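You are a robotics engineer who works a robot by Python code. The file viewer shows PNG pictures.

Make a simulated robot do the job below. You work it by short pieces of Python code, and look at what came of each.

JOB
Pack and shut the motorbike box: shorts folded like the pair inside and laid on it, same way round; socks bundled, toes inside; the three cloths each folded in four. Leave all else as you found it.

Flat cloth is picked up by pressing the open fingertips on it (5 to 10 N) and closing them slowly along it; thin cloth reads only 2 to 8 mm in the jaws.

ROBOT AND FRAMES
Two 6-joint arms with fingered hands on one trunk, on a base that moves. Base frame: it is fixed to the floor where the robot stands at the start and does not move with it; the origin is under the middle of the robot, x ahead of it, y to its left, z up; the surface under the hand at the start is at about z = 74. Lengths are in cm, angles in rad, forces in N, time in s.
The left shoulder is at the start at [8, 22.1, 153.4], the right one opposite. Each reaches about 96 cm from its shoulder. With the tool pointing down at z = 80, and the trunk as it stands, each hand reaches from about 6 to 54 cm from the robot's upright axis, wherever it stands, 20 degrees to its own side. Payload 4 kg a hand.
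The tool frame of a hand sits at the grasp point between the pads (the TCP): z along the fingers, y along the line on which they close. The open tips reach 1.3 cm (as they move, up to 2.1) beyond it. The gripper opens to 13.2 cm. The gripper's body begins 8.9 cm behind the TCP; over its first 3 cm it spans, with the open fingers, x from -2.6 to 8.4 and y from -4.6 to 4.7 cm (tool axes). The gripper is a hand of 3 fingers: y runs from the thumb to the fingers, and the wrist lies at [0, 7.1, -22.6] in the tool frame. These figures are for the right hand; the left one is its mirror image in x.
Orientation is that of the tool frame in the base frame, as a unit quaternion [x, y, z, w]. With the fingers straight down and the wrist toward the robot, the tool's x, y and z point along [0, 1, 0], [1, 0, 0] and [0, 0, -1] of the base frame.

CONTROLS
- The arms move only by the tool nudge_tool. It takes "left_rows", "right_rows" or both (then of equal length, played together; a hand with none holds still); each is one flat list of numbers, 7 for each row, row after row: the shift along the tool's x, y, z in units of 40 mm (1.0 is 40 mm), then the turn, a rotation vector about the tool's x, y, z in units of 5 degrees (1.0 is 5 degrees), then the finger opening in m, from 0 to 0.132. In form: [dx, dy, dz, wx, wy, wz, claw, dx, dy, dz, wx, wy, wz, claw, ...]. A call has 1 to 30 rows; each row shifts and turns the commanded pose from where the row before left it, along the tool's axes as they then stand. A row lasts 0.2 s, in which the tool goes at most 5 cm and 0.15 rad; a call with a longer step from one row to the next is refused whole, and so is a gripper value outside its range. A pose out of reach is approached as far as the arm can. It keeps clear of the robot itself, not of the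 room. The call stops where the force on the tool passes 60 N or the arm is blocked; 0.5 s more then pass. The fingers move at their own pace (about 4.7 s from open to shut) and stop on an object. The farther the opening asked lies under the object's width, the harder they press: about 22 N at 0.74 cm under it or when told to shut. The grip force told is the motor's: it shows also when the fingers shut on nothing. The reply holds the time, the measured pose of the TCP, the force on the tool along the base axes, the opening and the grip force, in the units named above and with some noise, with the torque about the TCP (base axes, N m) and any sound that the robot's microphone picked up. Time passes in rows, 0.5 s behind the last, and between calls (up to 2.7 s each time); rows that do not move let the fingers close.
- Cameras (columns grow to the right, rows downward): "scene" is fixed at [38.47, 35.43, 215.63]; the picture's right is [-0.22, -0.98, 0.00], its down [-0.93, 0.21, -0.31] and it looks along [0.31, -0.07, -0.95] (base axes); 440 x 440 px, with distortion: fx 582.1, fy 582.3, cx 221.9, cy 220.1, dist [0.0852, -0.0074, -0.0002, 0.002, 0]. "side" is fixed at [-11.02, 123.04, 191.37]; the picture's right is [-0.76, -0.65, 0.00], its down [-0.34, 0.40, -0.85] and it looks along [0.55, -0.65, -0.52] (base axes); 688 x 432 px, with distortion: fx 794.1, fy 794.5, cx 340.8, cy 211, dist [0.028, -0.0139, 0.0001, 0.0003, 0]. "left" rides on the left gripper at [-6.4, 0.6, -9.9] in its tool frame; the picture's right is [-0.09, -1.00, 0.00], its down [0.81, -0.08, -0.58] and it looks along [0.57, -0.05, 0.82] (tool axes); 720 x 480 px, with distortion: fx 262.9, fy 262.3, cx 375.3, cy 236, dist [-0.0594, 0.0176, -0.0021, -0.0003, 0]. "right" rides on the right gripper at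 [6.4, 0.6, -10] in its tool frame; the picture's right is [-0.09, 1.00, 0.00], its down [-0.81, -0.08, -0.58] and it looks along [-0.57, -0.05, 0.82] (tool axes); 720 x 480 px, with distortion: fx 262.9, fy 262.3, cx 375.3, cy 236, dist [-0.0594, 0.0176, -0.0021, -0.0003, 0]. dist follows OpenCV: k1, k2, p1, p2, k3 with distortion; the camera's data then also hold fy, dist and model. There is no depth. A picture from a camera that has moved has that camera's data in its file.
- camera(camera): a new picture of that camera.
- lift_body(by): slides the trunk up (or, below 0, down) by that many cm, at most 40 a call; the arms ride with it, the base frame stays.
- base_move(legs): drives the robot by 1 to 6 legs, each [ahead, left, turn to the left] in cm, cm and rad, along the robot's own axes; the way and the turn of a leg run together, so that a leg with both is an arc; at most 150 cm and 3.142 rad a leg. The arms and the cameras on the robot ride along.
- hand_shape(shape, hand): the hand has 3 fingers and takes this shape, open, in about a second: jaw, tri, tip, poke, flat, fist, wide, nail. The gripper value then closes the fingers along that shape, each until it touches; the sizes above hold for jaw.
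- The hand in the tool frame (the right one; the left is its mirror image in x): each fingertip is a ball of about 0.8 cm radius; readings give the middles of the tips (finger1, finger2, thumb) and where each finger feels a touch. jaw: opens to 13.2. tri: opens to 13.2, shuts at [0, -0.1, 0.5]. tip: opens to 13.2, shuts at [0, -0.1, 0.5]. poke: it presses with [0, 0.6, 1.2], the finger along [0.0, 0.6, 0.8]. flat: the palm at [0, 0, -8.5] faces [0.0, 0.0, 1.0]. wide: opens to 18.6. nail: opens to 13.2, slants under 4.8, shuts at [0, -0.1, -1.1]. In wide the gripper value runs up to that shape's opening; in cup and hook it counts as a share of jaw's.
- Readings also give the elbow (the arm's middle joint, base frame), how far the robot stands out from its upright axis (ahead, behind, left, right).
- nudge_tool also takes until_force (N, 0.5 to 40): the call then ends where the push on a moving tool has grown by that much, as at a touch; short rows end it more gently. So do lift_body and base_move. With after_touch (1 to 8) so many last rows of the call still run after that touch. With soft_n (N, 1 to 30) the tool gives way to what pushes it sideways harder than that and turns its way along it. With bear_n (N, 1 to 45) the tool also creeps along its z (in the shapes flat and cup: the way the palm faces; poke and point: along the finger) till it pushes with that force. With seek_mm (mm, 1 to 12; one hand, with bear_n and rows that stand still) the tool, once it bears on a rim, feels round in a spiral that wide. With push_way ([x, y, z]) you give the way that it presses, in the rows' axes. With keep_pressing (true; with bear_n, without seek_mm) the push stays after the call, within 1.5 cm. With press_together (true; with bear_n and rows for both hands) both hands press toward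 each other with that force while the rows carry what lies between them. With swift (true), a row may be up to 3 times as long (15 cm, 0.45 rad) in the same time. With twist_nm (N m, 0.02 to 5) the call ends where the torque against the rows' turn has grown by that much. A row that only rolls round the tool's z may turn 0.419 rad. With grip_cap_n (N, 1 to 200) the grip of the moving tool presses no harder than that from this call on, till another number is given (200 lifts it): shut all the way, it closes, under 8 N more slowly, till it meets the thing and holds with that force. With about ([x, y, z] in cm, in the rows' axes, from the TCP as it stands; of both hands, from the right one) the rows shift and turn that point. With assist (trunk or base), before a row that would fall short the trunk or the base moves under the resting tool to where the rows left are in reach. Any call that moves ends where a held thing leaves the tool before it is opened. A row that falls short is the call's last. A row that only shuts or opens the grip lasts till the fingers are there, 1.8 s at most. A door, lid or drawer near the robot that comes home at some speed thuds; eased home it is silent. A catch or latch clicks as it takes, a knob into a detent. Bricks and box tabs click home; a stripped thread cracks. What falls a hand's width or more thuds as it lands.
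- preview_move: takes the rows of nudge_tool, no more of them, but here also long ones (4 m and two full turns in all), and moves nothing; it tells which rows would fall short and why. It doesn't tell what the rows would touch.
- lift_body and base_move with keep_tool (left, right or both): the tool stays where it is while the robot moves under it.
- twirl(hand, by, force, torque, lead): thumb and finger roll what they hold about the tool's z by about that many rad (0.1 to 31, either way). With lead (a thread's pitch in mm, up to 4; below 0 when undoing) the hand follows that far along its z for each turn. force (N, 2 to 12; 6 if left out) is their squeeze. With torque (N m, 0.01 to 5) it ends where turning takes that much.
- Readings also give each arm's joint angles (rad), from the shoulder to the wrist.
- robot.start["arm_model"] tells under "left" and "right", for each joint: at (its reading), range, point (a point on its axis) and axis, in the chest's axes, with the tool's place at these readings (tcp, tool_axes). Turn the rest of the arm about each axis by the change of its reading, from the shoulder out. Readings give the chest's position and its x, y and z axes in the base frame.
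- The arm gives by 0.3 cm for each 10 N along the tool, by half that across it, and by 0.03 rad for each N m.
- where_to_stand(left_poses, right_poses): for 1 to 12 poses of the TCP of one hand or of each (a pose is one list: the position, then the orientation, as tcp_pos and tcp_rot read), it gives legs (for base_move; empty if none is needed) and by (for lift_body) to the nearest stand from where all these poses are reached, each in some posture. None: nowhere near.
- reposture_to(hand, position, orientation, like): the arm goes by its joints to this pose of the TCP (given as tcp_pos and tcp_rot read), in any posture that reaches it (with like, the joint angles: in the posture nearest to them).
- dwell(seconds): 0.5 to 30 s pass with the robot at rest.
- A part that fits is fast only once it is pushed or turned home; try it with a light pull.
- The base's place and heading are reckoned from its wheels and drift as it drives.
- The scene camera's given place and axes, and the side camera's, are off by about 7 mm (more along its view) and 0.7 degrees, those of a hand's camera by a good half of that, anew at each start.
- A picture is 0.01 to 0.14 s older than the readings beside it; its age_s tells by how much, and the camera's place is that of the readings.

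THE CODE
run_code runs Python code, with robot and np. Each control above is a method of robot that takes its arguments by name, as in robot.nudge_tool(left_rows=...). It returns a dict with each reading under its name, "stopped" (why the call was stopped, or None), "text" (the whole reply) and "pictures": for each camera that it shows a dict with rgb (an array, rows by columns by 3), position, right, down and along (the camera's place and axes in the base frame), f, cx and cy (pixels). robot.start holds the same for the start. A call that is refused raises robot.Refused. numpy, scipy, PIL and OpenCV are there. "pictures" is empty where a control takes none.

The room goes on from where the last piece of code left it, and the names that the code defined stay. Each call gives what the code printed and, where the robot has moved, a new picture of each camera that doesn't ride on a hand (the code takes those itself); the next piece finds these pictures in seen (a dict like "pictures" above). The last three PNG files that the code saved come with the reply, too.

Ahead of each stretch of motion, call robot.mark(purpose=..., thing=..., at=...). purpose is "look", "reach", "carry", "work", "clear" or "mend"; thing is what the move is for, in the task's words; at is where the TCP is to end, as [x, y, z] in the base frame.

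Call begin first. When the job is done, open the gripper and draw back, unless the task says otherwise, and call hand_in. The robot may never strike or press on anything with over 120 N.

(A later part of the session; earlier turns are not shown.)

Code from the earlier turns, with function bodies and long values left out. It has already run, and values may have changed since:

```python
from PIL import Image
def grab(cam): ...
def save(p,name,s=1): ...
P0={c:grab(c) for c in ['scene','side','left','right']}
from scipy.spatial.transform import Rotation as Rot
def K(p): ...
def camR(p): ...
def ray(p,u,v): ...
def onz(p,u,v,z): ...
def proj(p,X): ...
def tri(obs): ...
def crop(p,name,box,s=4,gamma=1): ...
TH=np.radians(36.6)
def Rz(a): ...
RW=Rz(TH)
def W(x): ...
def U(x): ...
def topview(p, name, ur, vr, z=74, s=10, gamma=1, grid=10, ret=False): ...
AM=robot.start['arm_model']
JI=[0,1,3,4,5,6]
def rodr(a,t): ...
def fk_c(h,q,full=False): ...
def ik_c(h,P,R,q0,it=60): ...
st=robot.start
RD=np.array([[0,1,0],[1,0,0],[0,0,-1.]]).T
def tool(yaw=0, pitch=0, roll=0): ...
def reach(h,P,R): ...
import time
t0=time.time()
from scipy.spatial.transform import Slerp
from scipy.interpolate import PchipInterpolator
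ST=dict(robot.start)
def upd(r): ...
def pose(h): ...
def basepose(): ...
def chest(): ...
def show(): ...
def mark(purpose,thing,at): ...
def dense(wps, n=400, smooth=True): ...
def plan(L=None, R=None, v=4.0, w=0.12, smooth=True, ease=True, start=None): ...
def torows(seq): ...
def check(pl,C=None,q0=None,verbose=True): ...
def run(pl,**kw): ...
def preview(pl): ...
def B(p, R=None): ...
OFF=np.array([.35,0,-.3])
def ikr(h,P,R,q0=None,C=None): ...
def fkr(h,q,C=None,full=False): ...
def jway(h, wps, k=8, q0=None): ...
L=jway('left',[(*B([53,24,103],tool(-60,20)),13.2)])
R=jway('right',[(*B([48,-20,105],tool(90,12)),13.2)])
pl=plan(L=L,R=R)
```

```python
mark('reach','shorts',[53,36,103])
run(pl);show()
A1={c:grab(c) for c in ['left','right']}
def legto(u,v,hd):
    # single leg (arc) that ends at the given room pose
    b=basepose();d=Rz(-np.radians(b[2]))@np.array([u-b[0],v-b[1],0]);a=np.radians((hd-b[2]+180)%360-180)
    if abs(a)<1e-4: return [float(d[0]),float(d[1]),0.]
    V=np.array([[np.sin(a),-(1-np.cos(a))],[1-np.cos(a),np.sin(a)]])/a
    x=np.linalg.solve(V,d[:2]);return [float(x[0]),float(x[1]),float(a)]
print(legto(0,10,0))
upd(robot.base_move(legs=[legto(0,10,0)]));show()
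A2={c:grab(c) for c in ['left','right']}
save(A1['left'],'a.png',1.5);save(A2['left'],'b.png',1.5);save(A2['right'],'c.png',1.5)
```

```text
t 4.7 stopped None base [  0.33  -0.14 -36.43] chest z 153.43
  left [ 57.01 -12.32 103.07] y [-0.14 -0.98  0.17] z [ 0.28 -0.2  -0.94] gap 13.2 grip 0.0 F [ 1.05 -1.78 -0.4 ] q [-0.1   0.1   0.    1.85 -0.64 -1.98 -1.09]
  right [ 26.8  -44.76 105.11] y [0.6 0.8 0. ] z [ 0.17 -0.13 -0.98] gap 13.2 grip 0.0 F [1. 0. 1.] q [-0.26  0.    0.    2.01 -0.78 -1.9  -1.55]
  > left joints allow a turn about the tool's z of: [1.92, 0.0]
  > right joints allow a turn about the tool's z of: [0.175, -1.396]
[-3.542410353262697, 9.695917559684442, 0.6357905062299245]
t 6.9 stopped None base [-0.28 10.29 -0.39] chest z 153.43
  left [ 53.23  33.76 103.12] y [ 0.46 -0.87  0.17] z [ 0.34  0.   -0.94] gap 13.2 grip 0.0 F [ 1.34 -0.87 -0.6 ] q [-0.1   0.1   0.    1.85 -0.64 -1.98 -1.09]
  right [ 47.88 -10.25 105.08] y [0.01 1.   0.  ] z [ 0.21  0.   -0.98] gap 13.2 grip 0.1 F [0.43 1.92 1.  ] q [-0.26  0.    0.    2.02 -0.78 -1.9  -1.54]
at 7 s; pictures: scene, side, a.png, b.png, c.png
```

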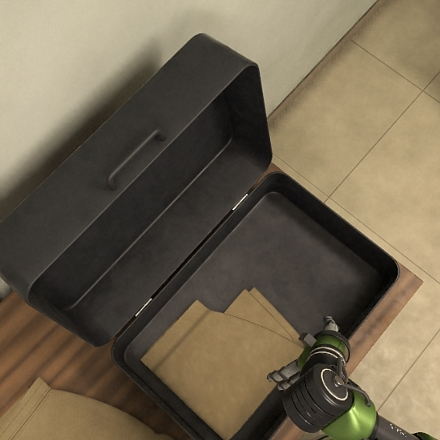

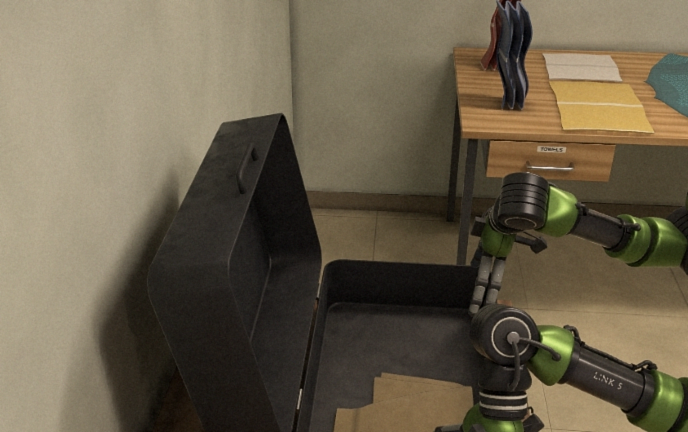

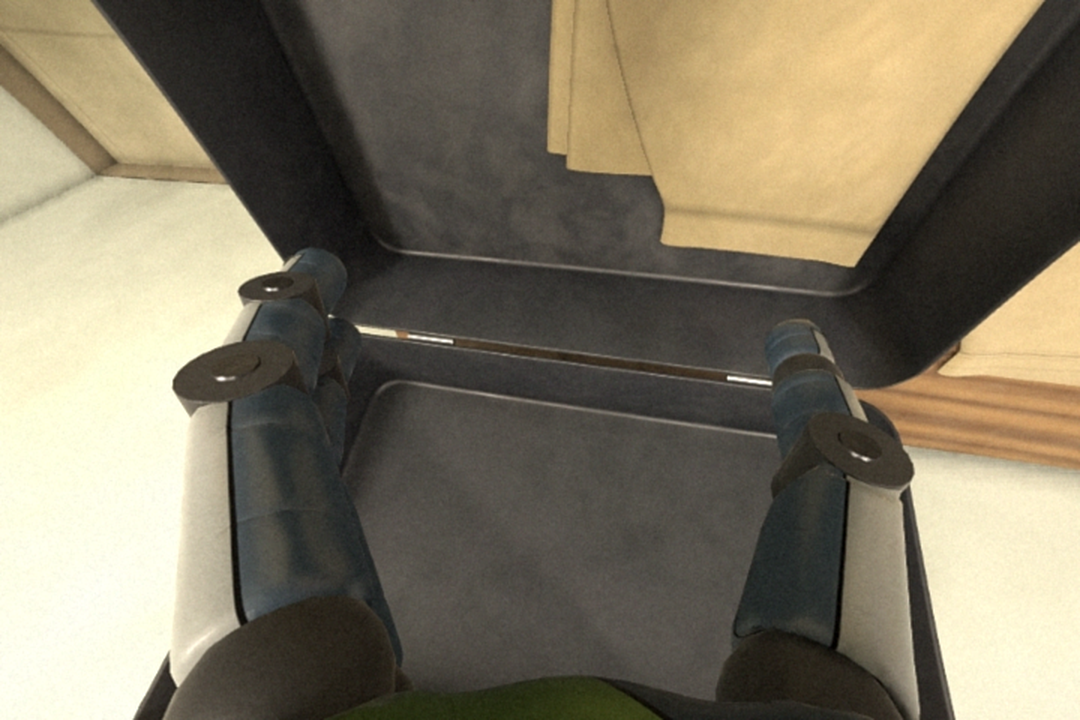

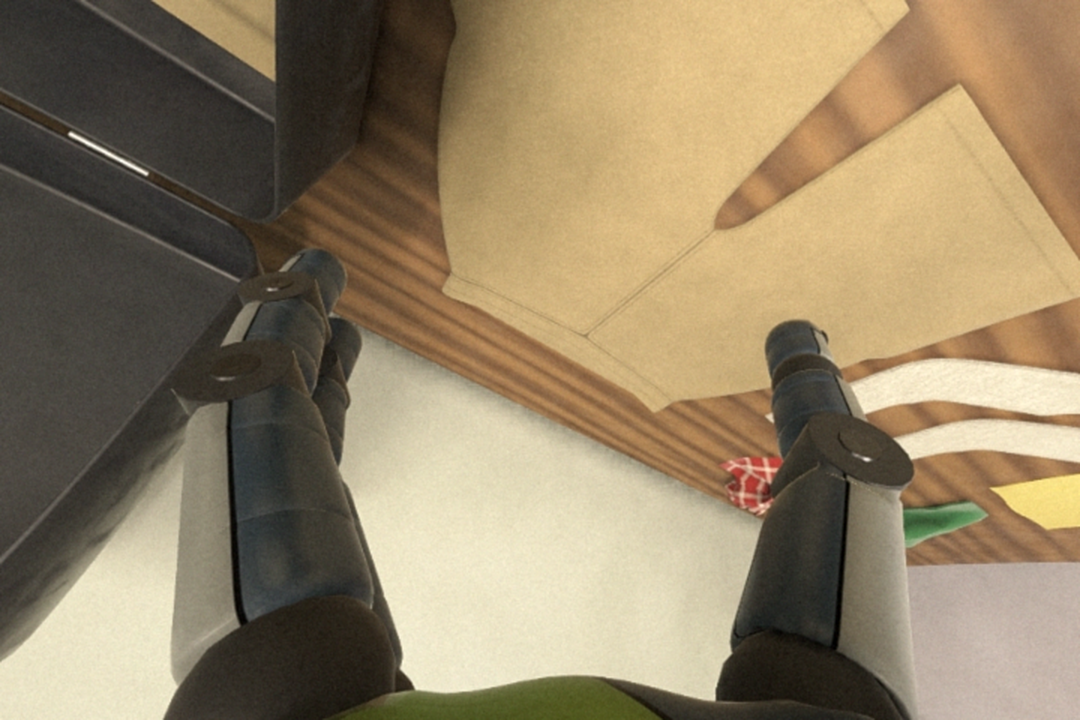

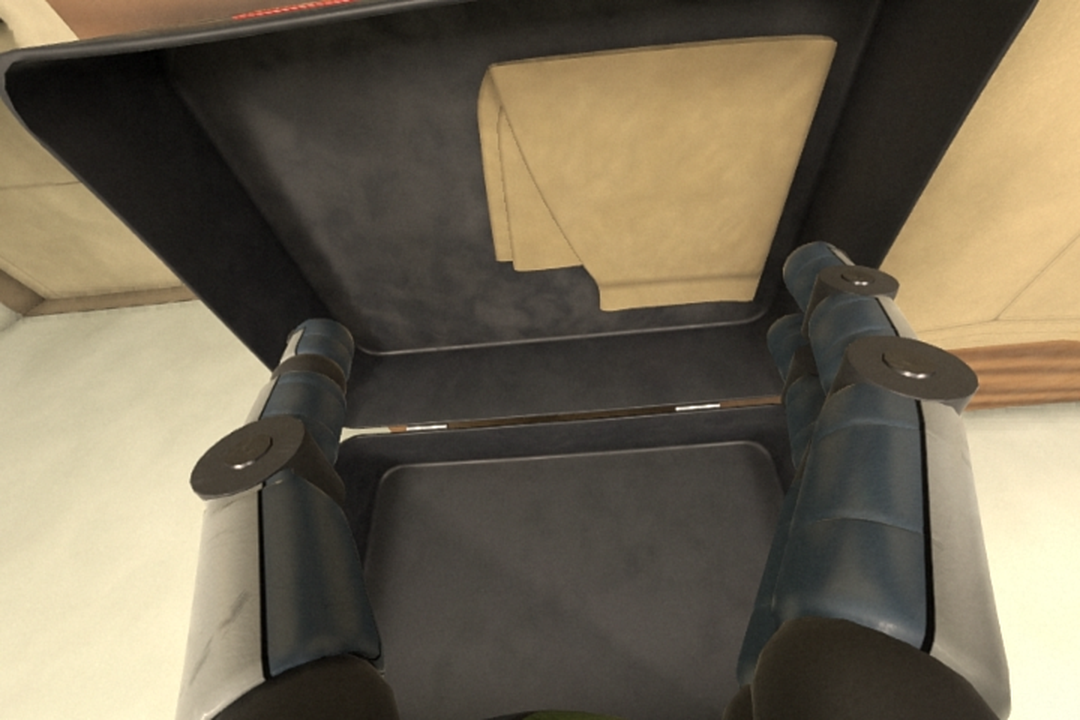

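```python
topview(A2['left'],'a.png',(25,115),(0,190),s=7)
topview(A2['right'],'b.png',(30,90),(-50,25),s=14,z=75.5,grid=5)
crop(A2['right'],'c.png',(300,10,580,220),4.5,gamma=1.4)
```

```text
at 7 s; pictures: a.png, b.png, c.png
```

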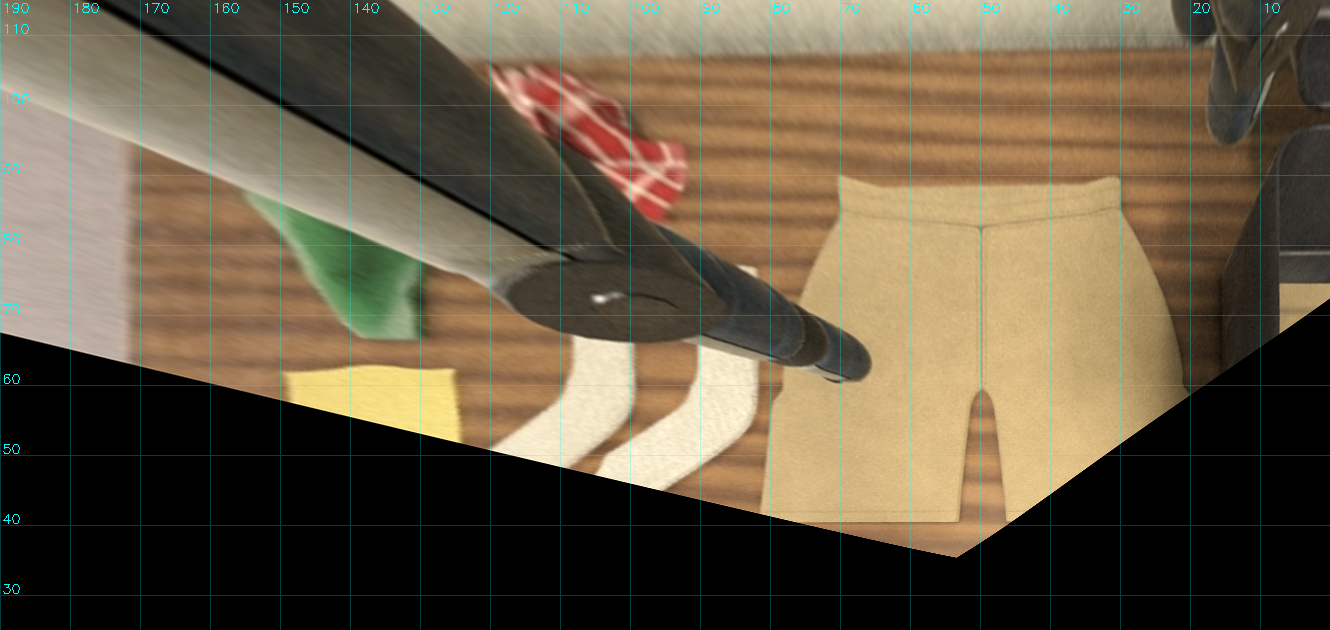

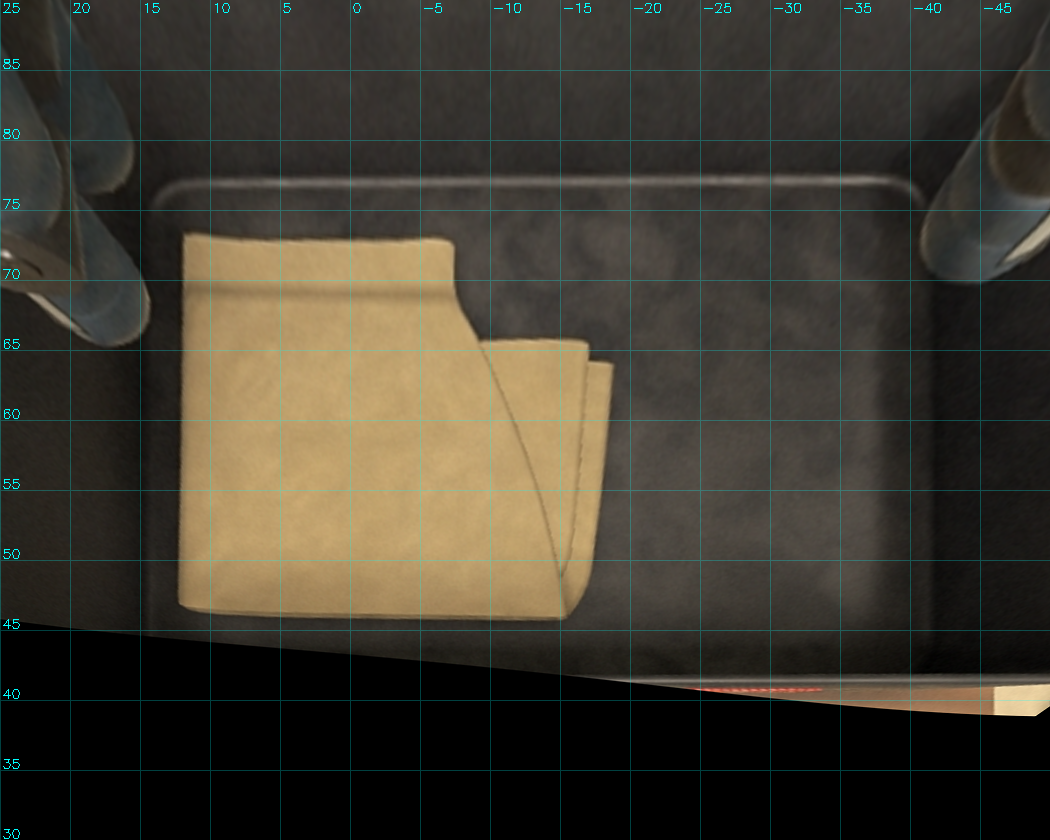

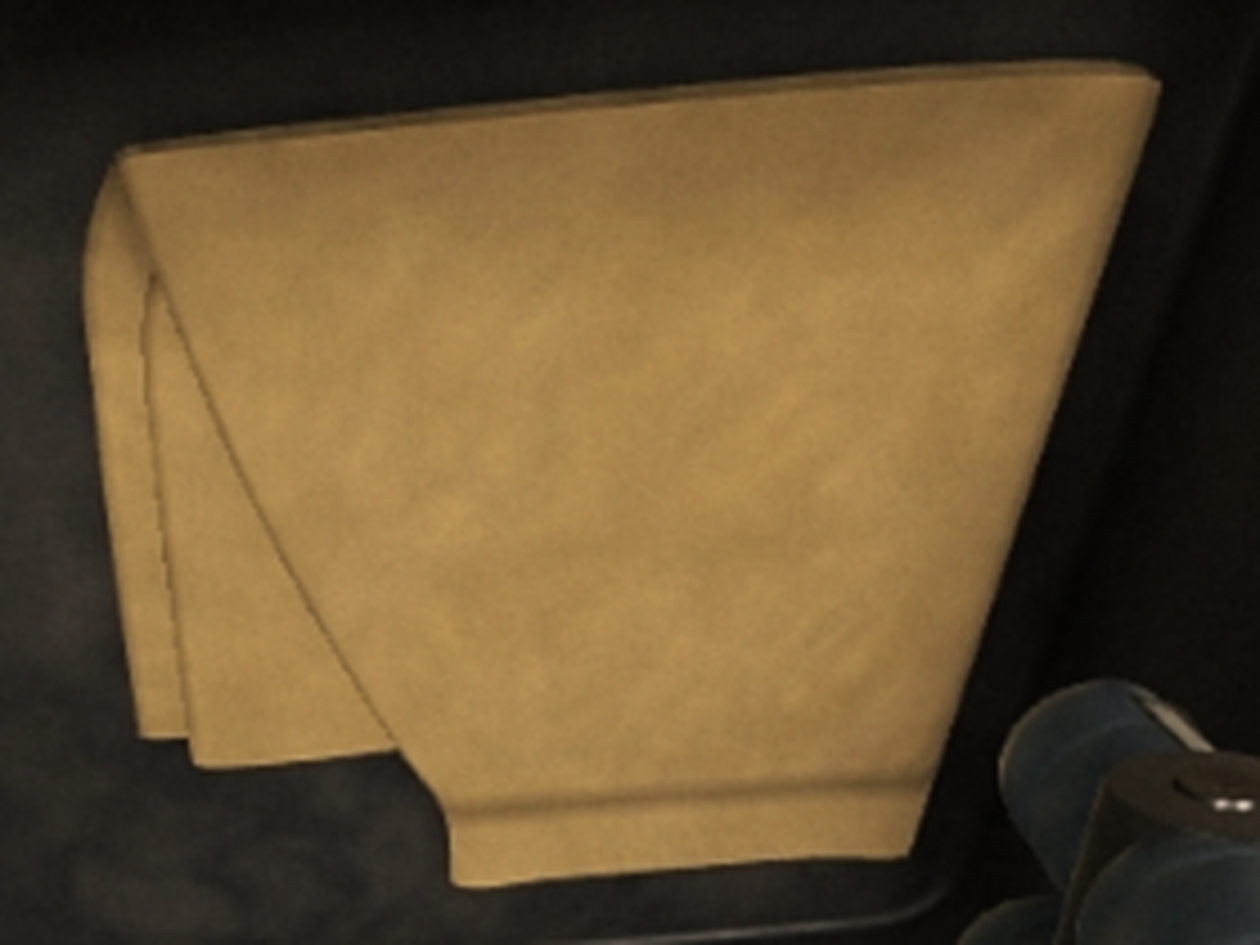

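```python
def Ry(a): return np.array([[np.cos(a),0,np.sin(a)],[0,1,0],[-np.sin(a),0,np.cos(a)]])
def Rx(a): return np.array([[1,0,0],[0,np.cos(a),-np.sin(a)],[0,np.sin(a),np.cos(a)]])
m=AM['left'];at=m['at'];pt=np.array(m['point'])
SH=pt[1];_u=pt[3]-pt[1];_f=pt[5]-pt[3]
LU=np.hypot(_u[0],_u[2]);LF=np.hypot(_f[0],_f[2]);AU=np.arctan2(_u[2],_u[0])-at[1];AF=np.arctan2(_f[2],_f[0])-at[1]-at[3]
AP=np.arctan2(0.0606,0.9982)-at[1]-at[3]
_R=np.array(m['tool_axes']).T;_R=Rot.from_matrix(_R).as_matrix()
RT=(Ry(-(AP+at[1]+at[3]))@Ry(-at[5])).T@_R
WT=_R.T@(pt[5]-np.array(m['tcp'])-OFF)
print('wrist in tool',WT)
LO=np.array([r[0] for r in m['range']]);HI=np.array([r[1] for r in m['range']])
MY=np.diag([1,-1,1.]);MX=np.diag([-1,1,1.])
def aik(h,P,R,base,cz):
    # room frame pose, base=(u,v,heading deg); returns list of (q,margin,elbow,wrist)
    M=Rz(np.radians(base[2]));c=np.array([base[0],base[1],cz])+M@[0.2,0.1,0]
    p=M.T@(np.array(P,float)-c);r=M.T@R
    if h=='right': p=MY@p;r=MY@r@MX
    w=p+r@WT-np.array([7.6,22.05,0]);q1=np.arctan2(w[1],w[0]);d=np.hypot(w[0],w[1]);D=np.hypot(d,w[2])
    ce=(D*D-LU*LU-LF*LF)/(2*LU*LF)
    if abs(ce)>1: return []
    e=np.arccos(ce);au=np.arctan2(w[2],d)-np.arctan2(LF*np.sin(e),LU+LF*np.cos(e))
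    q2=au-AU;q4=au+e-AF-q2
    N=(Rz(q1)@Ry(-(AP+q2+q4))).T@r@RT.T
    b=np.arccos(np.clip(N[0,0],-1,1));out=[]
    el=np.array([7.6,22.05,0])+Rz(q1)@[LU*np.cos(au),0,LU*np.sin(au)];wr=w+[7.6,22.05,0];sh=np.array([7.6,22.05,0])
    if h=='right': el=MY@el;wr=MY@wr;sh=MY@sh
    for s in(1,-1):
        a=np.arctan2(s*N[1,0],-s*N[2,0]);g=np.arctan2(s*N[0,1],s*N[0,2])
        q=np.array([q1,q2,0,q4,-a,-s*b,-g])
        mg=np.minimum(q-LO,HI-q);mg[3]=min(mg[3],q4-0.3);mg[2]=9
        out.append((q,mg.min(),M@el+c,M@wr+c,M@sh+c))
    return out
for h in('left','right'): print(aik(h,*pose(h),basepose(),153.43)[0][:2],ST[h+'_joint angles'])
# box geometry from hand pictures
a1=A1['left'];a2=A2['right'];b2=A2['left']
def T(obs):
    X,res=tri(obs);return U(X),np.round(res,2)
print('sample waist L',T([(a1,853/1.5,266/1.5),(a2,752/1.5,301/1.5)]))
print('sample waist R',T([(a1,662/1.5,244/1.5),(a2,601/1.5,310/1.5)]))
print('sample hem',T([(a1,567/1.5,168/1.5),(a2,514/1.5,270/1.5),(P0['left'],829/1.5,258/1.5)]))
print('hinge R in',T([(a1,453/1.5,341/1.5),(a2,447/1.5,426/1.5),(P0['left'],562/1.5,237/1.5)]))
print('hinge L in',T([(a1,727/1.5,378/1.5),(a2,676/1.5,410/1.5),(P0['left'],706/1.5,544/1.5)]))
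print('hinge L in',T([(b2,71/1.5,134/1.5),(a2,676/1.5,410/1.5)]),'out',T([(b2,148/1.5,174/1.5),(a2,720/1.5,406/1.5)]))
for z in(74,86): print('rim left',z,U(onz(b2,276/1.5,50/1.5,z)),U(onz(b2,276/1.5,200/1.5,z)),'foot',U(onz(b2,375/1.5,50/1.5,z)),U(onz(b2,361/1.5,130/1.5,z)))
r0=P0['right']
for z in(15,25,35): print('base',z,[onz(r0,u/1.5,v/1.5,z)[:2] for u,v in[(158,88),(149,120),(160,155),(260,298),(285,307),(340,305),(405,297),(298,268),(225,147)]])
crop(r0,'a.png',(0,30,300,330),3.5)
```

```text
wrist in tool [ -0.01   6.92 -22.99]
(array([-0.11,  0.11,  0.  ,  1.84, -0.65, -1.98, -1.09]), np.float64(0.022287183040899272)) [-0.101, 0.099, 0.0, 1.848, -0.644, -1.977, -1.089]
(array([-0.24,  0.01,  0.  ,  2.01, -0.77, -1.9 , -1.56]), np.float64(0.10618235787648489)) [-0.257, 0.002, 0.0, 2.016, -0.777, -1.904, -1.545]
sample waist L (array([75.23, 12.67, 73.16]), array([0.54, 0.54]))
sample waist R (array([72.41, -7.69, 75.94]), array([0.44, 0.44]))
sample hem (array([ 65.73, -17.67,  74.75]), array([0.25, 0.62, 0.37]))
hinge R in (array([ 78.78, -27.88,  86.95]), array([0.4 , 0.8 , 0.41]))
hinge L in (array([79.09, -0.11, 86.83]), array([0.47, 0.67, 0.31]))
hinge L in (array([79.24,  0.48, 87.18]), array([0.05, 0.05])) out (array([79.02,  5.59, 87.25]), array([0.04, 0.04]))
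rim left 74 [71.46  7.4  74.  ] [90.17  7.6  74.  ] foot [65.74 15.55 74.  ] [73.76 15.76 74.  ]
rim left 86 [62.74 14.85 86.  ] [75.32 14.98 86.  ] foot [58.88 20.33 86.  ] [64.28 20.47 86.  ]
base 15 [array([-25.68,  23.85]), array([-31.51,  18.82]), array([-33.8 ,  12.37]), array([-29.83, -23.45]), array([-24.18, -26.77]), array([ -8.42, -27.65]), array([ 10.22, -27.02]), array([-15.07, -16.24]), array([-18.21,  12.39])]
base 25 [array([-16.92,  23.04]), array([-22.13,  18.55]), array([-24.17,  12.79]), array([-20.63, -19.21]), array([-15.58, -22.16]), array([ -1.5 , -22.95]), array([ 15.14, -22.39]), array([ -7.45, -12.76]), array([-10.25,  12.8 ])]
base 35 [array([-8.16, 22.23]), array([-12.75,  18.28]), array([-14.54,  13.21]), array([-11.43, -14.96]), array([ -6.98, -17.56]), array([  5.41, -18.26]), array([ 20.06, -17.76]), array([ 0.18, -9.28]), array([-2.29, 13.22])]
at 7 s; pictures: a.png
```

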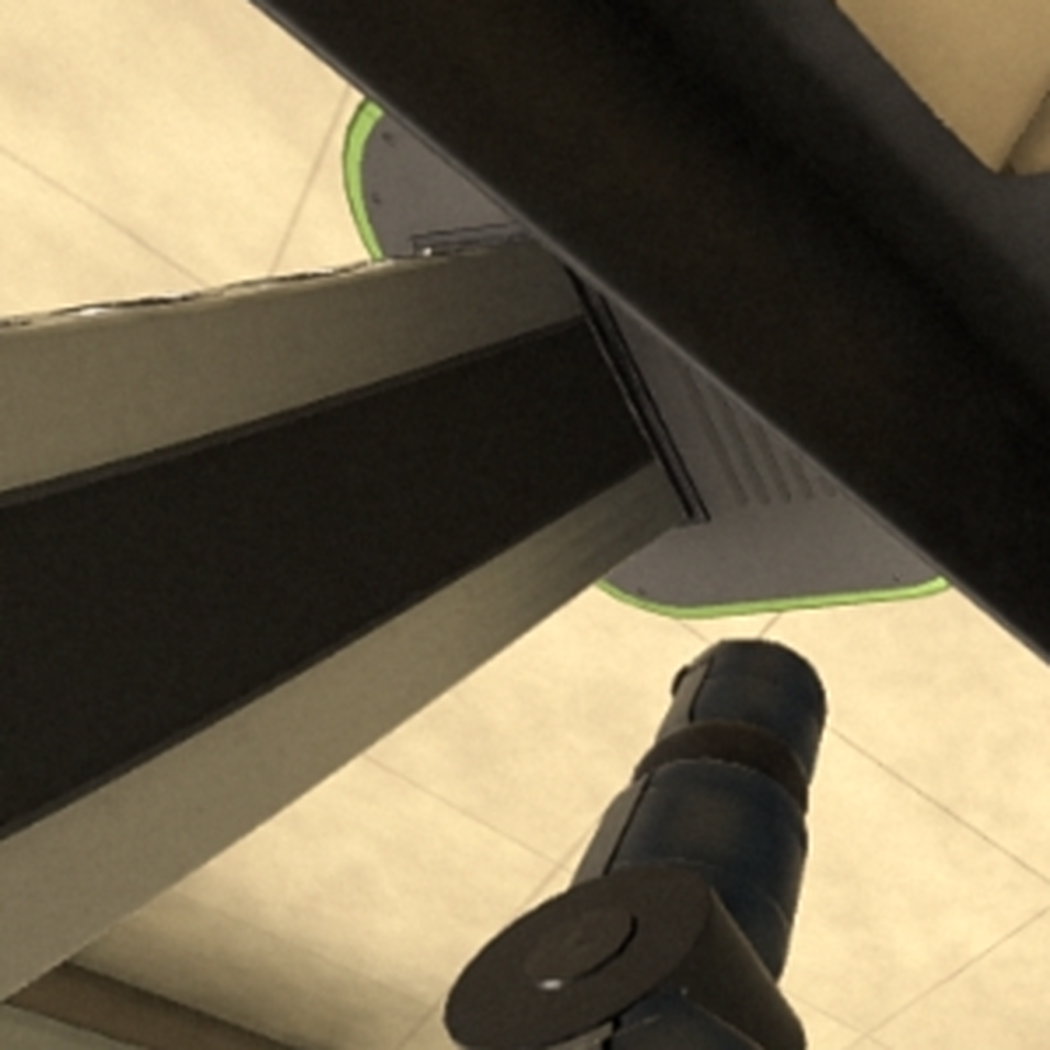

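```python
def segd(p1,q1,p2,q2):
    t=np.linspace(0,1,9)[:,None];A=p1+(q1-p1)*t;d=q2-p2
    s=np.clip((A-p2)@d/(d@d),0,1);return np.linalg.norm(A-(p2+s[:,None]*d),axis=1).min()
def caps(h,P,R,sol):
    q,mg,el,wr,sh=sol;sx=1 if h=='right' else -1
    palm=P+R@[0,0,-10.5]
    return [(sh,el,7),(el,wr,6),(wr,palm,5),(palm,P+R@[0,0,-2],3.5),(palm,P+R@[sx*7,0.6,-10.5],2)]
def armdist(c1,c2): return min(segd(a,b,c,d)-r-s for a,b,r in c1 for c,d,s in c2)
def evalpath(paths,base,cz,dist=True):
    # paths: {h:[(P,R)]}; returns joint margin, arm distance, qs
    mg=9;ad=99;Q={};C={}
    for h,seq in paths.items():
        Q[h]=[];C[h]=[]
        for wp in seq:
            s=aik(h,wp[0],wp[1],base,cz)
            if not s: return -9,-9,None
            s=s[0];mg=min(mg,s[1])
            if Q[h] and np.abs(s[0]-Q[h][-1]).max()>2.5: mg=-1
            Q[h].append(s[0]);C[h].append(caps(h,np.array(wp[0],float),wp[1],s))
        if mg<0: return mg,-9,Q
    if len(paths)==2 and dist: ad=min(armdist(a,b) for a,b in zip(C['left'],C['right']))
    return mg,ad,Q
def foldpath(u,v0,v1,yaw,rolls=(0,0,0,0,0)):
    r=abs(v0-v1)/2
    return [(np.array([u,v0+(v1-v0)*s,75.5+hh*r]),tool(yaw,0,ro)) for s,hh,ro in zip([0,.25,.5,.75,1],[0,.55,.92,.6,.05],rolls)]
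res=[]
import itertools
t0=time.time()
for far in('left','right'):
  near='right' if far=='left' else 'left'
  for yf,yn in itertools.product((90,-90),(90,-90)):
    paths={far:foldpath(85,67,33,yf),near:foldpath(44,78,22,yn)}
    best=[]
    for hd in (range(-60,1,15) if far=='left' else range(0,61,15)):
      for bu in(5,12,20):
        for bv in range(20,100,10):
          for cz in(125,135,145,155):
            mg,ad,Q=evalpath(paths,(bu,bv,hd),cz)
            if mg>0: best.append((round(min(mg,ad/20),2),round(mg,2),round(ad,1),bu,bv,hd,cz))
    best.sort(reverse=True)
    print(far,yf,yn,[tuple(float(y) for y in x) for x in best[:3]],[tuple(float(y) for y in x) for x in best if x[3]==5][:2])
print(time.time()-t0)
```

```text
left 90 90 [] []
left 90 -90 [(-0.18, 0.23, -3.6, 20.0, 50.0, -30.0, 145.0), (-0.3, 0.18, -6.0, 20.0, 50.0, -45.0, 145.0), (-0.47, 0.11, -9.3, 20.0, 40.0, -15.0, 135.0)] []
left -90 90 [] []
left -90 -90 [(-0.34, 0.01, -6.9, 20.0, 50.0, -45.0, 145.0)] []
right 90 90 [(-0.35, 0.04, -7.0, 20.0, 50.0, 60.0, 145.0)] []
right 90 -90 [] []
right -90 90 [(-0.1, 0.03, -2.1, 20.0, 40.0, 45.0, 145.0), (-0.21, 0.25, -4.1, 20.0, 50.0, 30.0, 145.0), (-0.24, 0.01, -4.7, 20.0, 40.0, 60.0, 145.0)] []
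right -90 -90 [] []
0.5802116394042969
at 7 s; pictures: none, as the robot has not moved
```

```python
def boxdist(p,lo,hi):
    d=np.maximum(np.maximum(np.array(lo)-p,p-np.array(hi)),0);return np.linalg.norm(d,axis=-1)
def envdist(cs):
    m=99
    for a,b,r in cs[1:]:
        p=a+(b-a)*np.linspace(0,1,5)[:,None]
        m=min(m,(boxdist(p,[40,-43,70],[79,15.5,87])-r).min(),(boxdist(p,[79,-43,84],[101,15.5,126])-r).min())
    return m
def cem(f,x0,sig,lo,hi,n=60,it=40,seed=0):
    rng=np.random.default_rng(seed);mu=np.array(x0,float);sg=np.array(sig,float);best=(f(mu),mu.copy())
    for k in range(it):
        X=np.clip(mu+sg*rng.standard_normal((n,len(mu))),lo,hi);X[0]=best[1]
        c=np.array([f(x) for x in X]);i=np.argsort(c)[:n//6]
        if c[i[0]]<best[0]: best=(c[i[0]],X[i[0]].copy())
        sg=0.7*sg+0.3*np.sqrt(((X[i]-mu)**2).mean(0));mu=X[i].mean(0)
    return best
def score(paths,base,cz,env=True,detail=False,wantd=5,wantm=0.15):
    c=0;C={};Q={};mg=9;ed=99
    for h,seq in paths.items():
        C[h]=[];Q[h]=[]
        for wp in seq:
            s=aik(h,wp[0],wp[1],base,cz)
            if not s: c+=30;C[h].append(None);mg=-9;continue
            s=s[0];mg=min(mg,s[1]);c+=20*max(0,wantm-s[1])
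            if Q[h] and np.abs(s[0]-Q[h][-1]).max()>2.5: c+=20
            Q[h].append(s[0]);cs=caps(h,np.array(wp[0],float),wp[1],s);C[h].append(cs)
            if env: e=envdist(cs);ed=min(ed,e);c+=0.5*max(0,2.5-e)
    ad=99
    if len(paths)==2:
        for a,b in zip(C['left'],C['right']):
            if a and b: d=armdist(a,b);ad=min(ad,d);c+=0.4*max(0,wantd-d)
    return (c,mg,ad,ed,Q) if detail else c
def mk1(x,far,yf,yn):
    near='right' if far=='left' else 'left';out={}
    for h,(u,v0,v1),y,z in((far,(85,67,33),yf,x[4:9]),(near,(44,78,22),yn,x[9:14])):
        r=abs(v0-v1)/2;seq=[]
        for s,hh in zip([0,.25,.5,.75,1],[0,.55,.92,.6,.05]):
            pit=np.interp(s,[0,.5,1],[0,z[1],z[2]]);ro=np.interp(s,[0,.5,1],[0,z[3],z[4]])
            seq.append((np.array([u,v0+(v1-v0)*s,75.5+hh*r]),tool(y+z[0]*(1-2*s),pit,ro)))
        out[h]=seq
    return out
t0=time.time();sols={}
for far,yf,yn,b in[('left',90,-90,(18,50,-30)),('right',-90,90,(18,45,35))]:
    f=lambda x:score(mk1(x,far,yf,yn),x[:3],x[3])+((x[4:]/30)**2).sum()*0.3+0.03*max(0,x[0]-8)
    c,x=cem(f,list(b)+[145]+[0]*10,[4,8,12,5]+[10]*10,[0,0,-70,125]+[-35]*10,[22,100,70,158]+[35]*10,n=48,it=30)
    sols[far]=x;d=score(mk1(x,far,yf,yn),x[:3],x[3],detail=True);print(far,round(c,2),x,d[1:4])
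    for h in d[4]: print(h,np.array(d[4][h]))
print(time.time()-t0)
```

```text
left 0.56 [ 17.91  58.91 -36.17 147.53  -5.46  -9.37  15.06  -0.51  -4.74  -0.13
  14.86   2.5    8.23 -11.49] (np.float64(0.18767696524085148), np.float64(5.027943070803051), np.float64(3.3256483296239434))
left [[ 0.67  0.39  0.    0.81  0.71 -1.37  1.23]
 [ 0.5   0.35  0.    1.16  0.71 -1.53  1.65]
 [ 0.35  0.43  0.    1.21  0.72 -1.56  1.94]
 [ 0.17  0.38  0.    1.12  0.68 -1.15  1.89]
 [-0.01  0.56  0.    0.49  0.98 -0.51  1.47]]
right [[-1.44  0.36  0.    0.86  0.67 -0.79  2.01]
 [-1.2  -0.08  0.    1.85  0.59 -1.26  2.06]
 [-0.76 -0.24  0.    2.28  0.79 -1.6   1.83]
 [-0.4  -0.21  0.    2.04  0.71 -1.8   1.46]
 [-0.15 -0.03  0.    1.44  0.45 -1.62  1.04]]
right 0.59 [ 19.44  46.65  40.41 148.27  -6.69 -19.57  -8.23   4.82  -2.05  -6.13
   8.16   3.92  -6.54  -8.1 ] (np.float64(0.19018030707665196), np.float64(5.316609768543437), np.float64(2.979837939432614))
right [[ 0.19  0.56  0.    0.49  0.82 -0.78  1.68]
 [ 0.4   0.39  0.    1.06  0.75 -1.37  1.87]
 [ 0.59  0.43  0.    1.14  0.83 -1.74  1.88]
 [ 0.72  0.38  0.    1.08  0.73 -1.73  1.6 ]
 [ 0.87  0.47  0.    0.68  0.61 -1.51  1.2 ]]
left [[-0.26  0.04  0.    1.27  0.58 -1.7   0.97]
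 [-0.59 -0.17  0.    1.93  0.77 -1.77  1.53]
 [-1.   -0.13  0.    2.18  0.72 -1.6   2.02]
 [-1.35 -0.01  0.    1.78  0.59 -1.18  2.18]
 [-1.58  0.37  0.    0.81  0.8  -0.56  1.99]]
11.53661322593689
at 7 s; pictures: none, as the robot has not moved
```

```python
mark('reach','shorts',[27,72,103])
upd(robot.base_move(legs=[legto(0,22,40)]));show()
A3={c:grab(c) for c in ['left','right']}
def save2(p,name,s=1.5,g=1):
    a=(255*(np.asarray(p['rgb'])[::-1,::-1]/255.)**g).astype(np.uint8)
    Image.fromarray(a).resize((int(720*s),int(480*s)),Image.LANCZOS).save(name)
save2(A3['left'],'a.png');save2(A3['right'],'b.png')
topview(A3['right'],'c.png',(25,115),(0,130),s=9)
```

```text
t 9.4 stopped None base [ 0.12 22.3  41.04] chest z 153.43
  left [ 24.22  75.03 103.13] y [ 0.92 -0.34  0.17] z [ 0.25  0.23 -0.94] gap 13.2 grip 0.0 F [ 1.8   0.41 -1.  ] q [-0.1   0.1   0.    1.85 -0.64 -1.98 -1.09]
  right [ 49.47  38.59 105.09] y [-0.66  0.75  0.  ] z [ 0.16  0.14 -0.98] gap 13.2 grip 0.1 F [0.51 1.86 1.1 ] q [-0.26  0.    0.    2.02 -0.78 -1.9  -1.54]
at 9 s; pictures: scene, side, a.png, b.png, c.png
```

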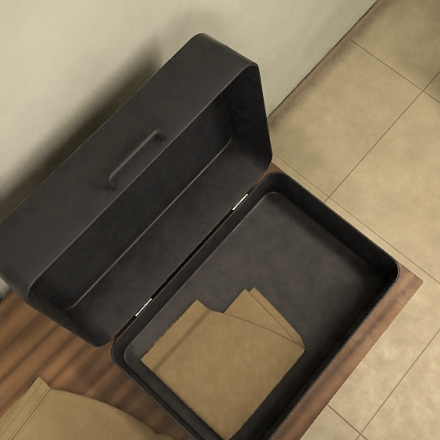

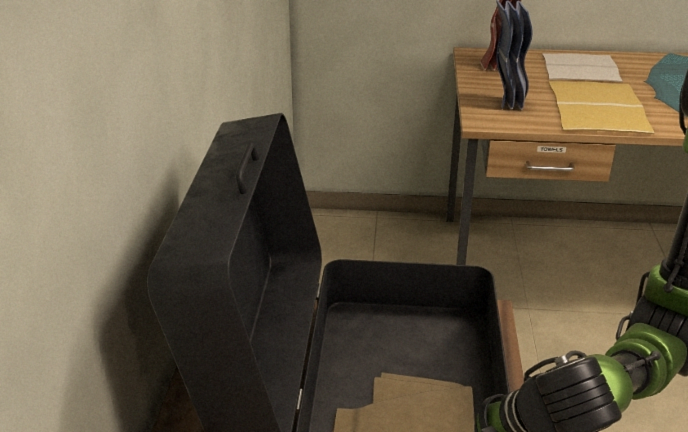

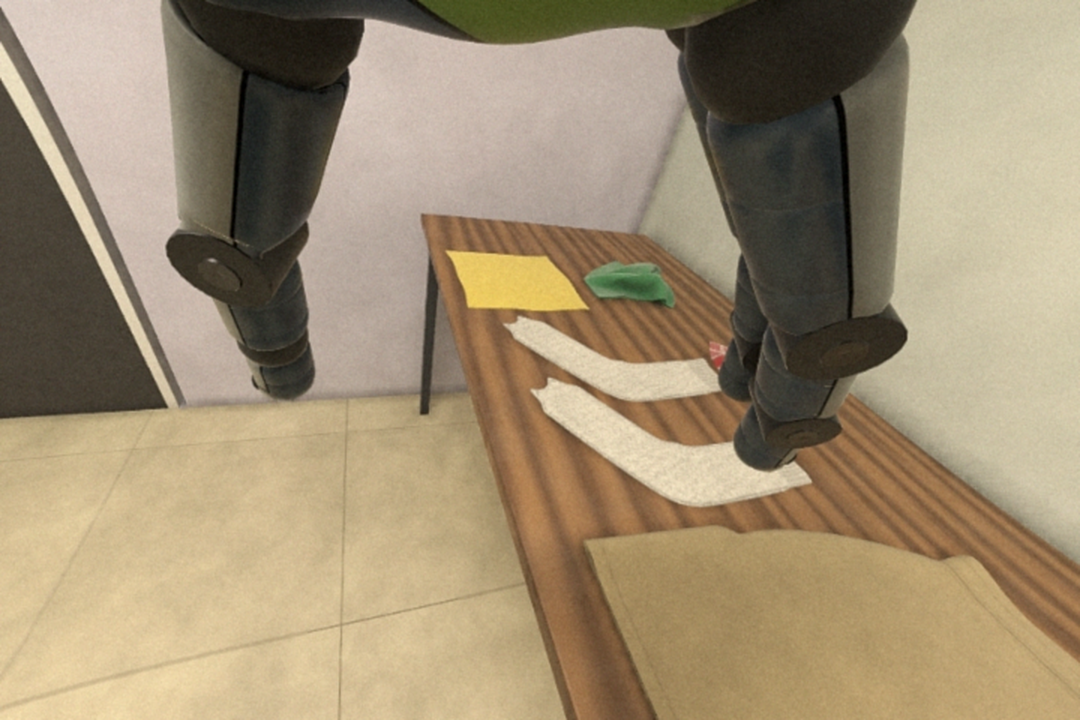

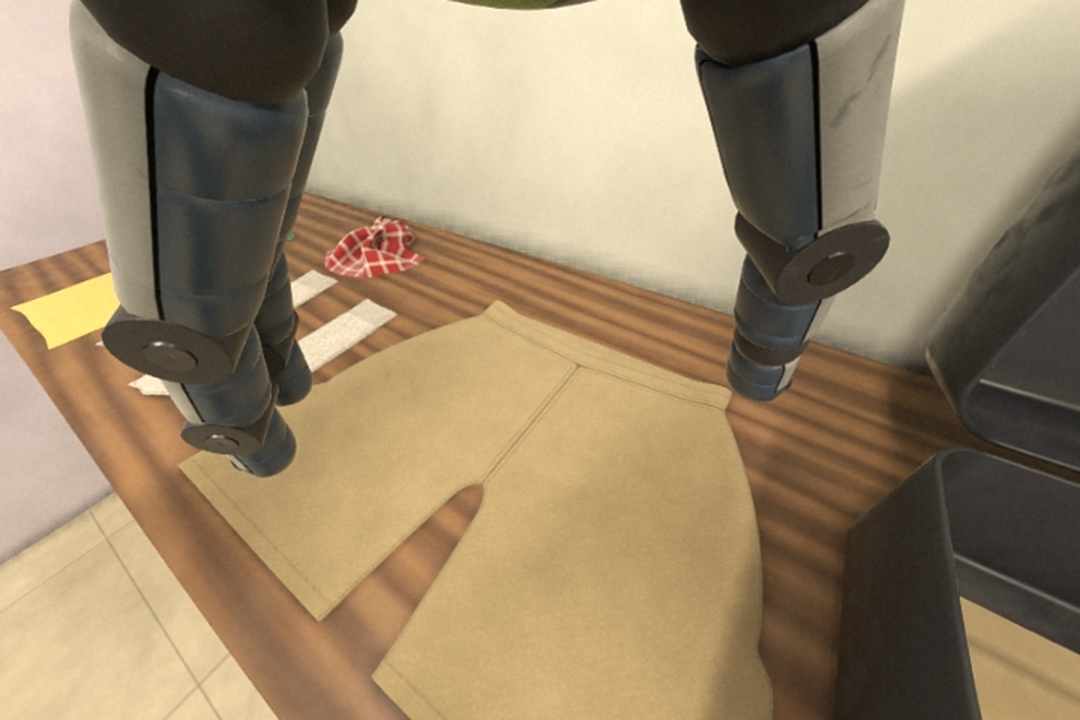

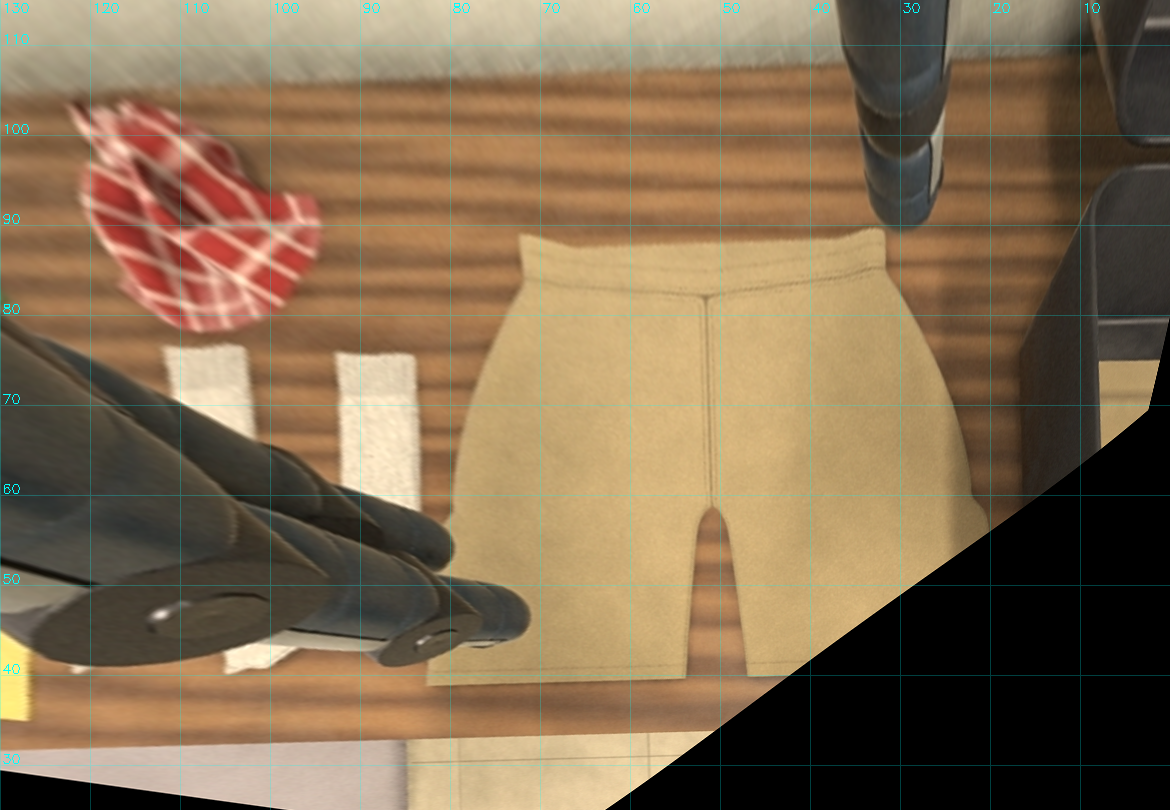

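```python
topview(A3['left'],'a.png',(-40,80),(30,200),z=0,s=6)
topview(A3['left'],'b.png',(25,115),(60,180),z=74,s=10)
crop(A3['right'],'c.png',(720-300,480-200,720-200,480-130),10)
```

```text
at 9 s; pictures: a.png, b.png, c.png
```

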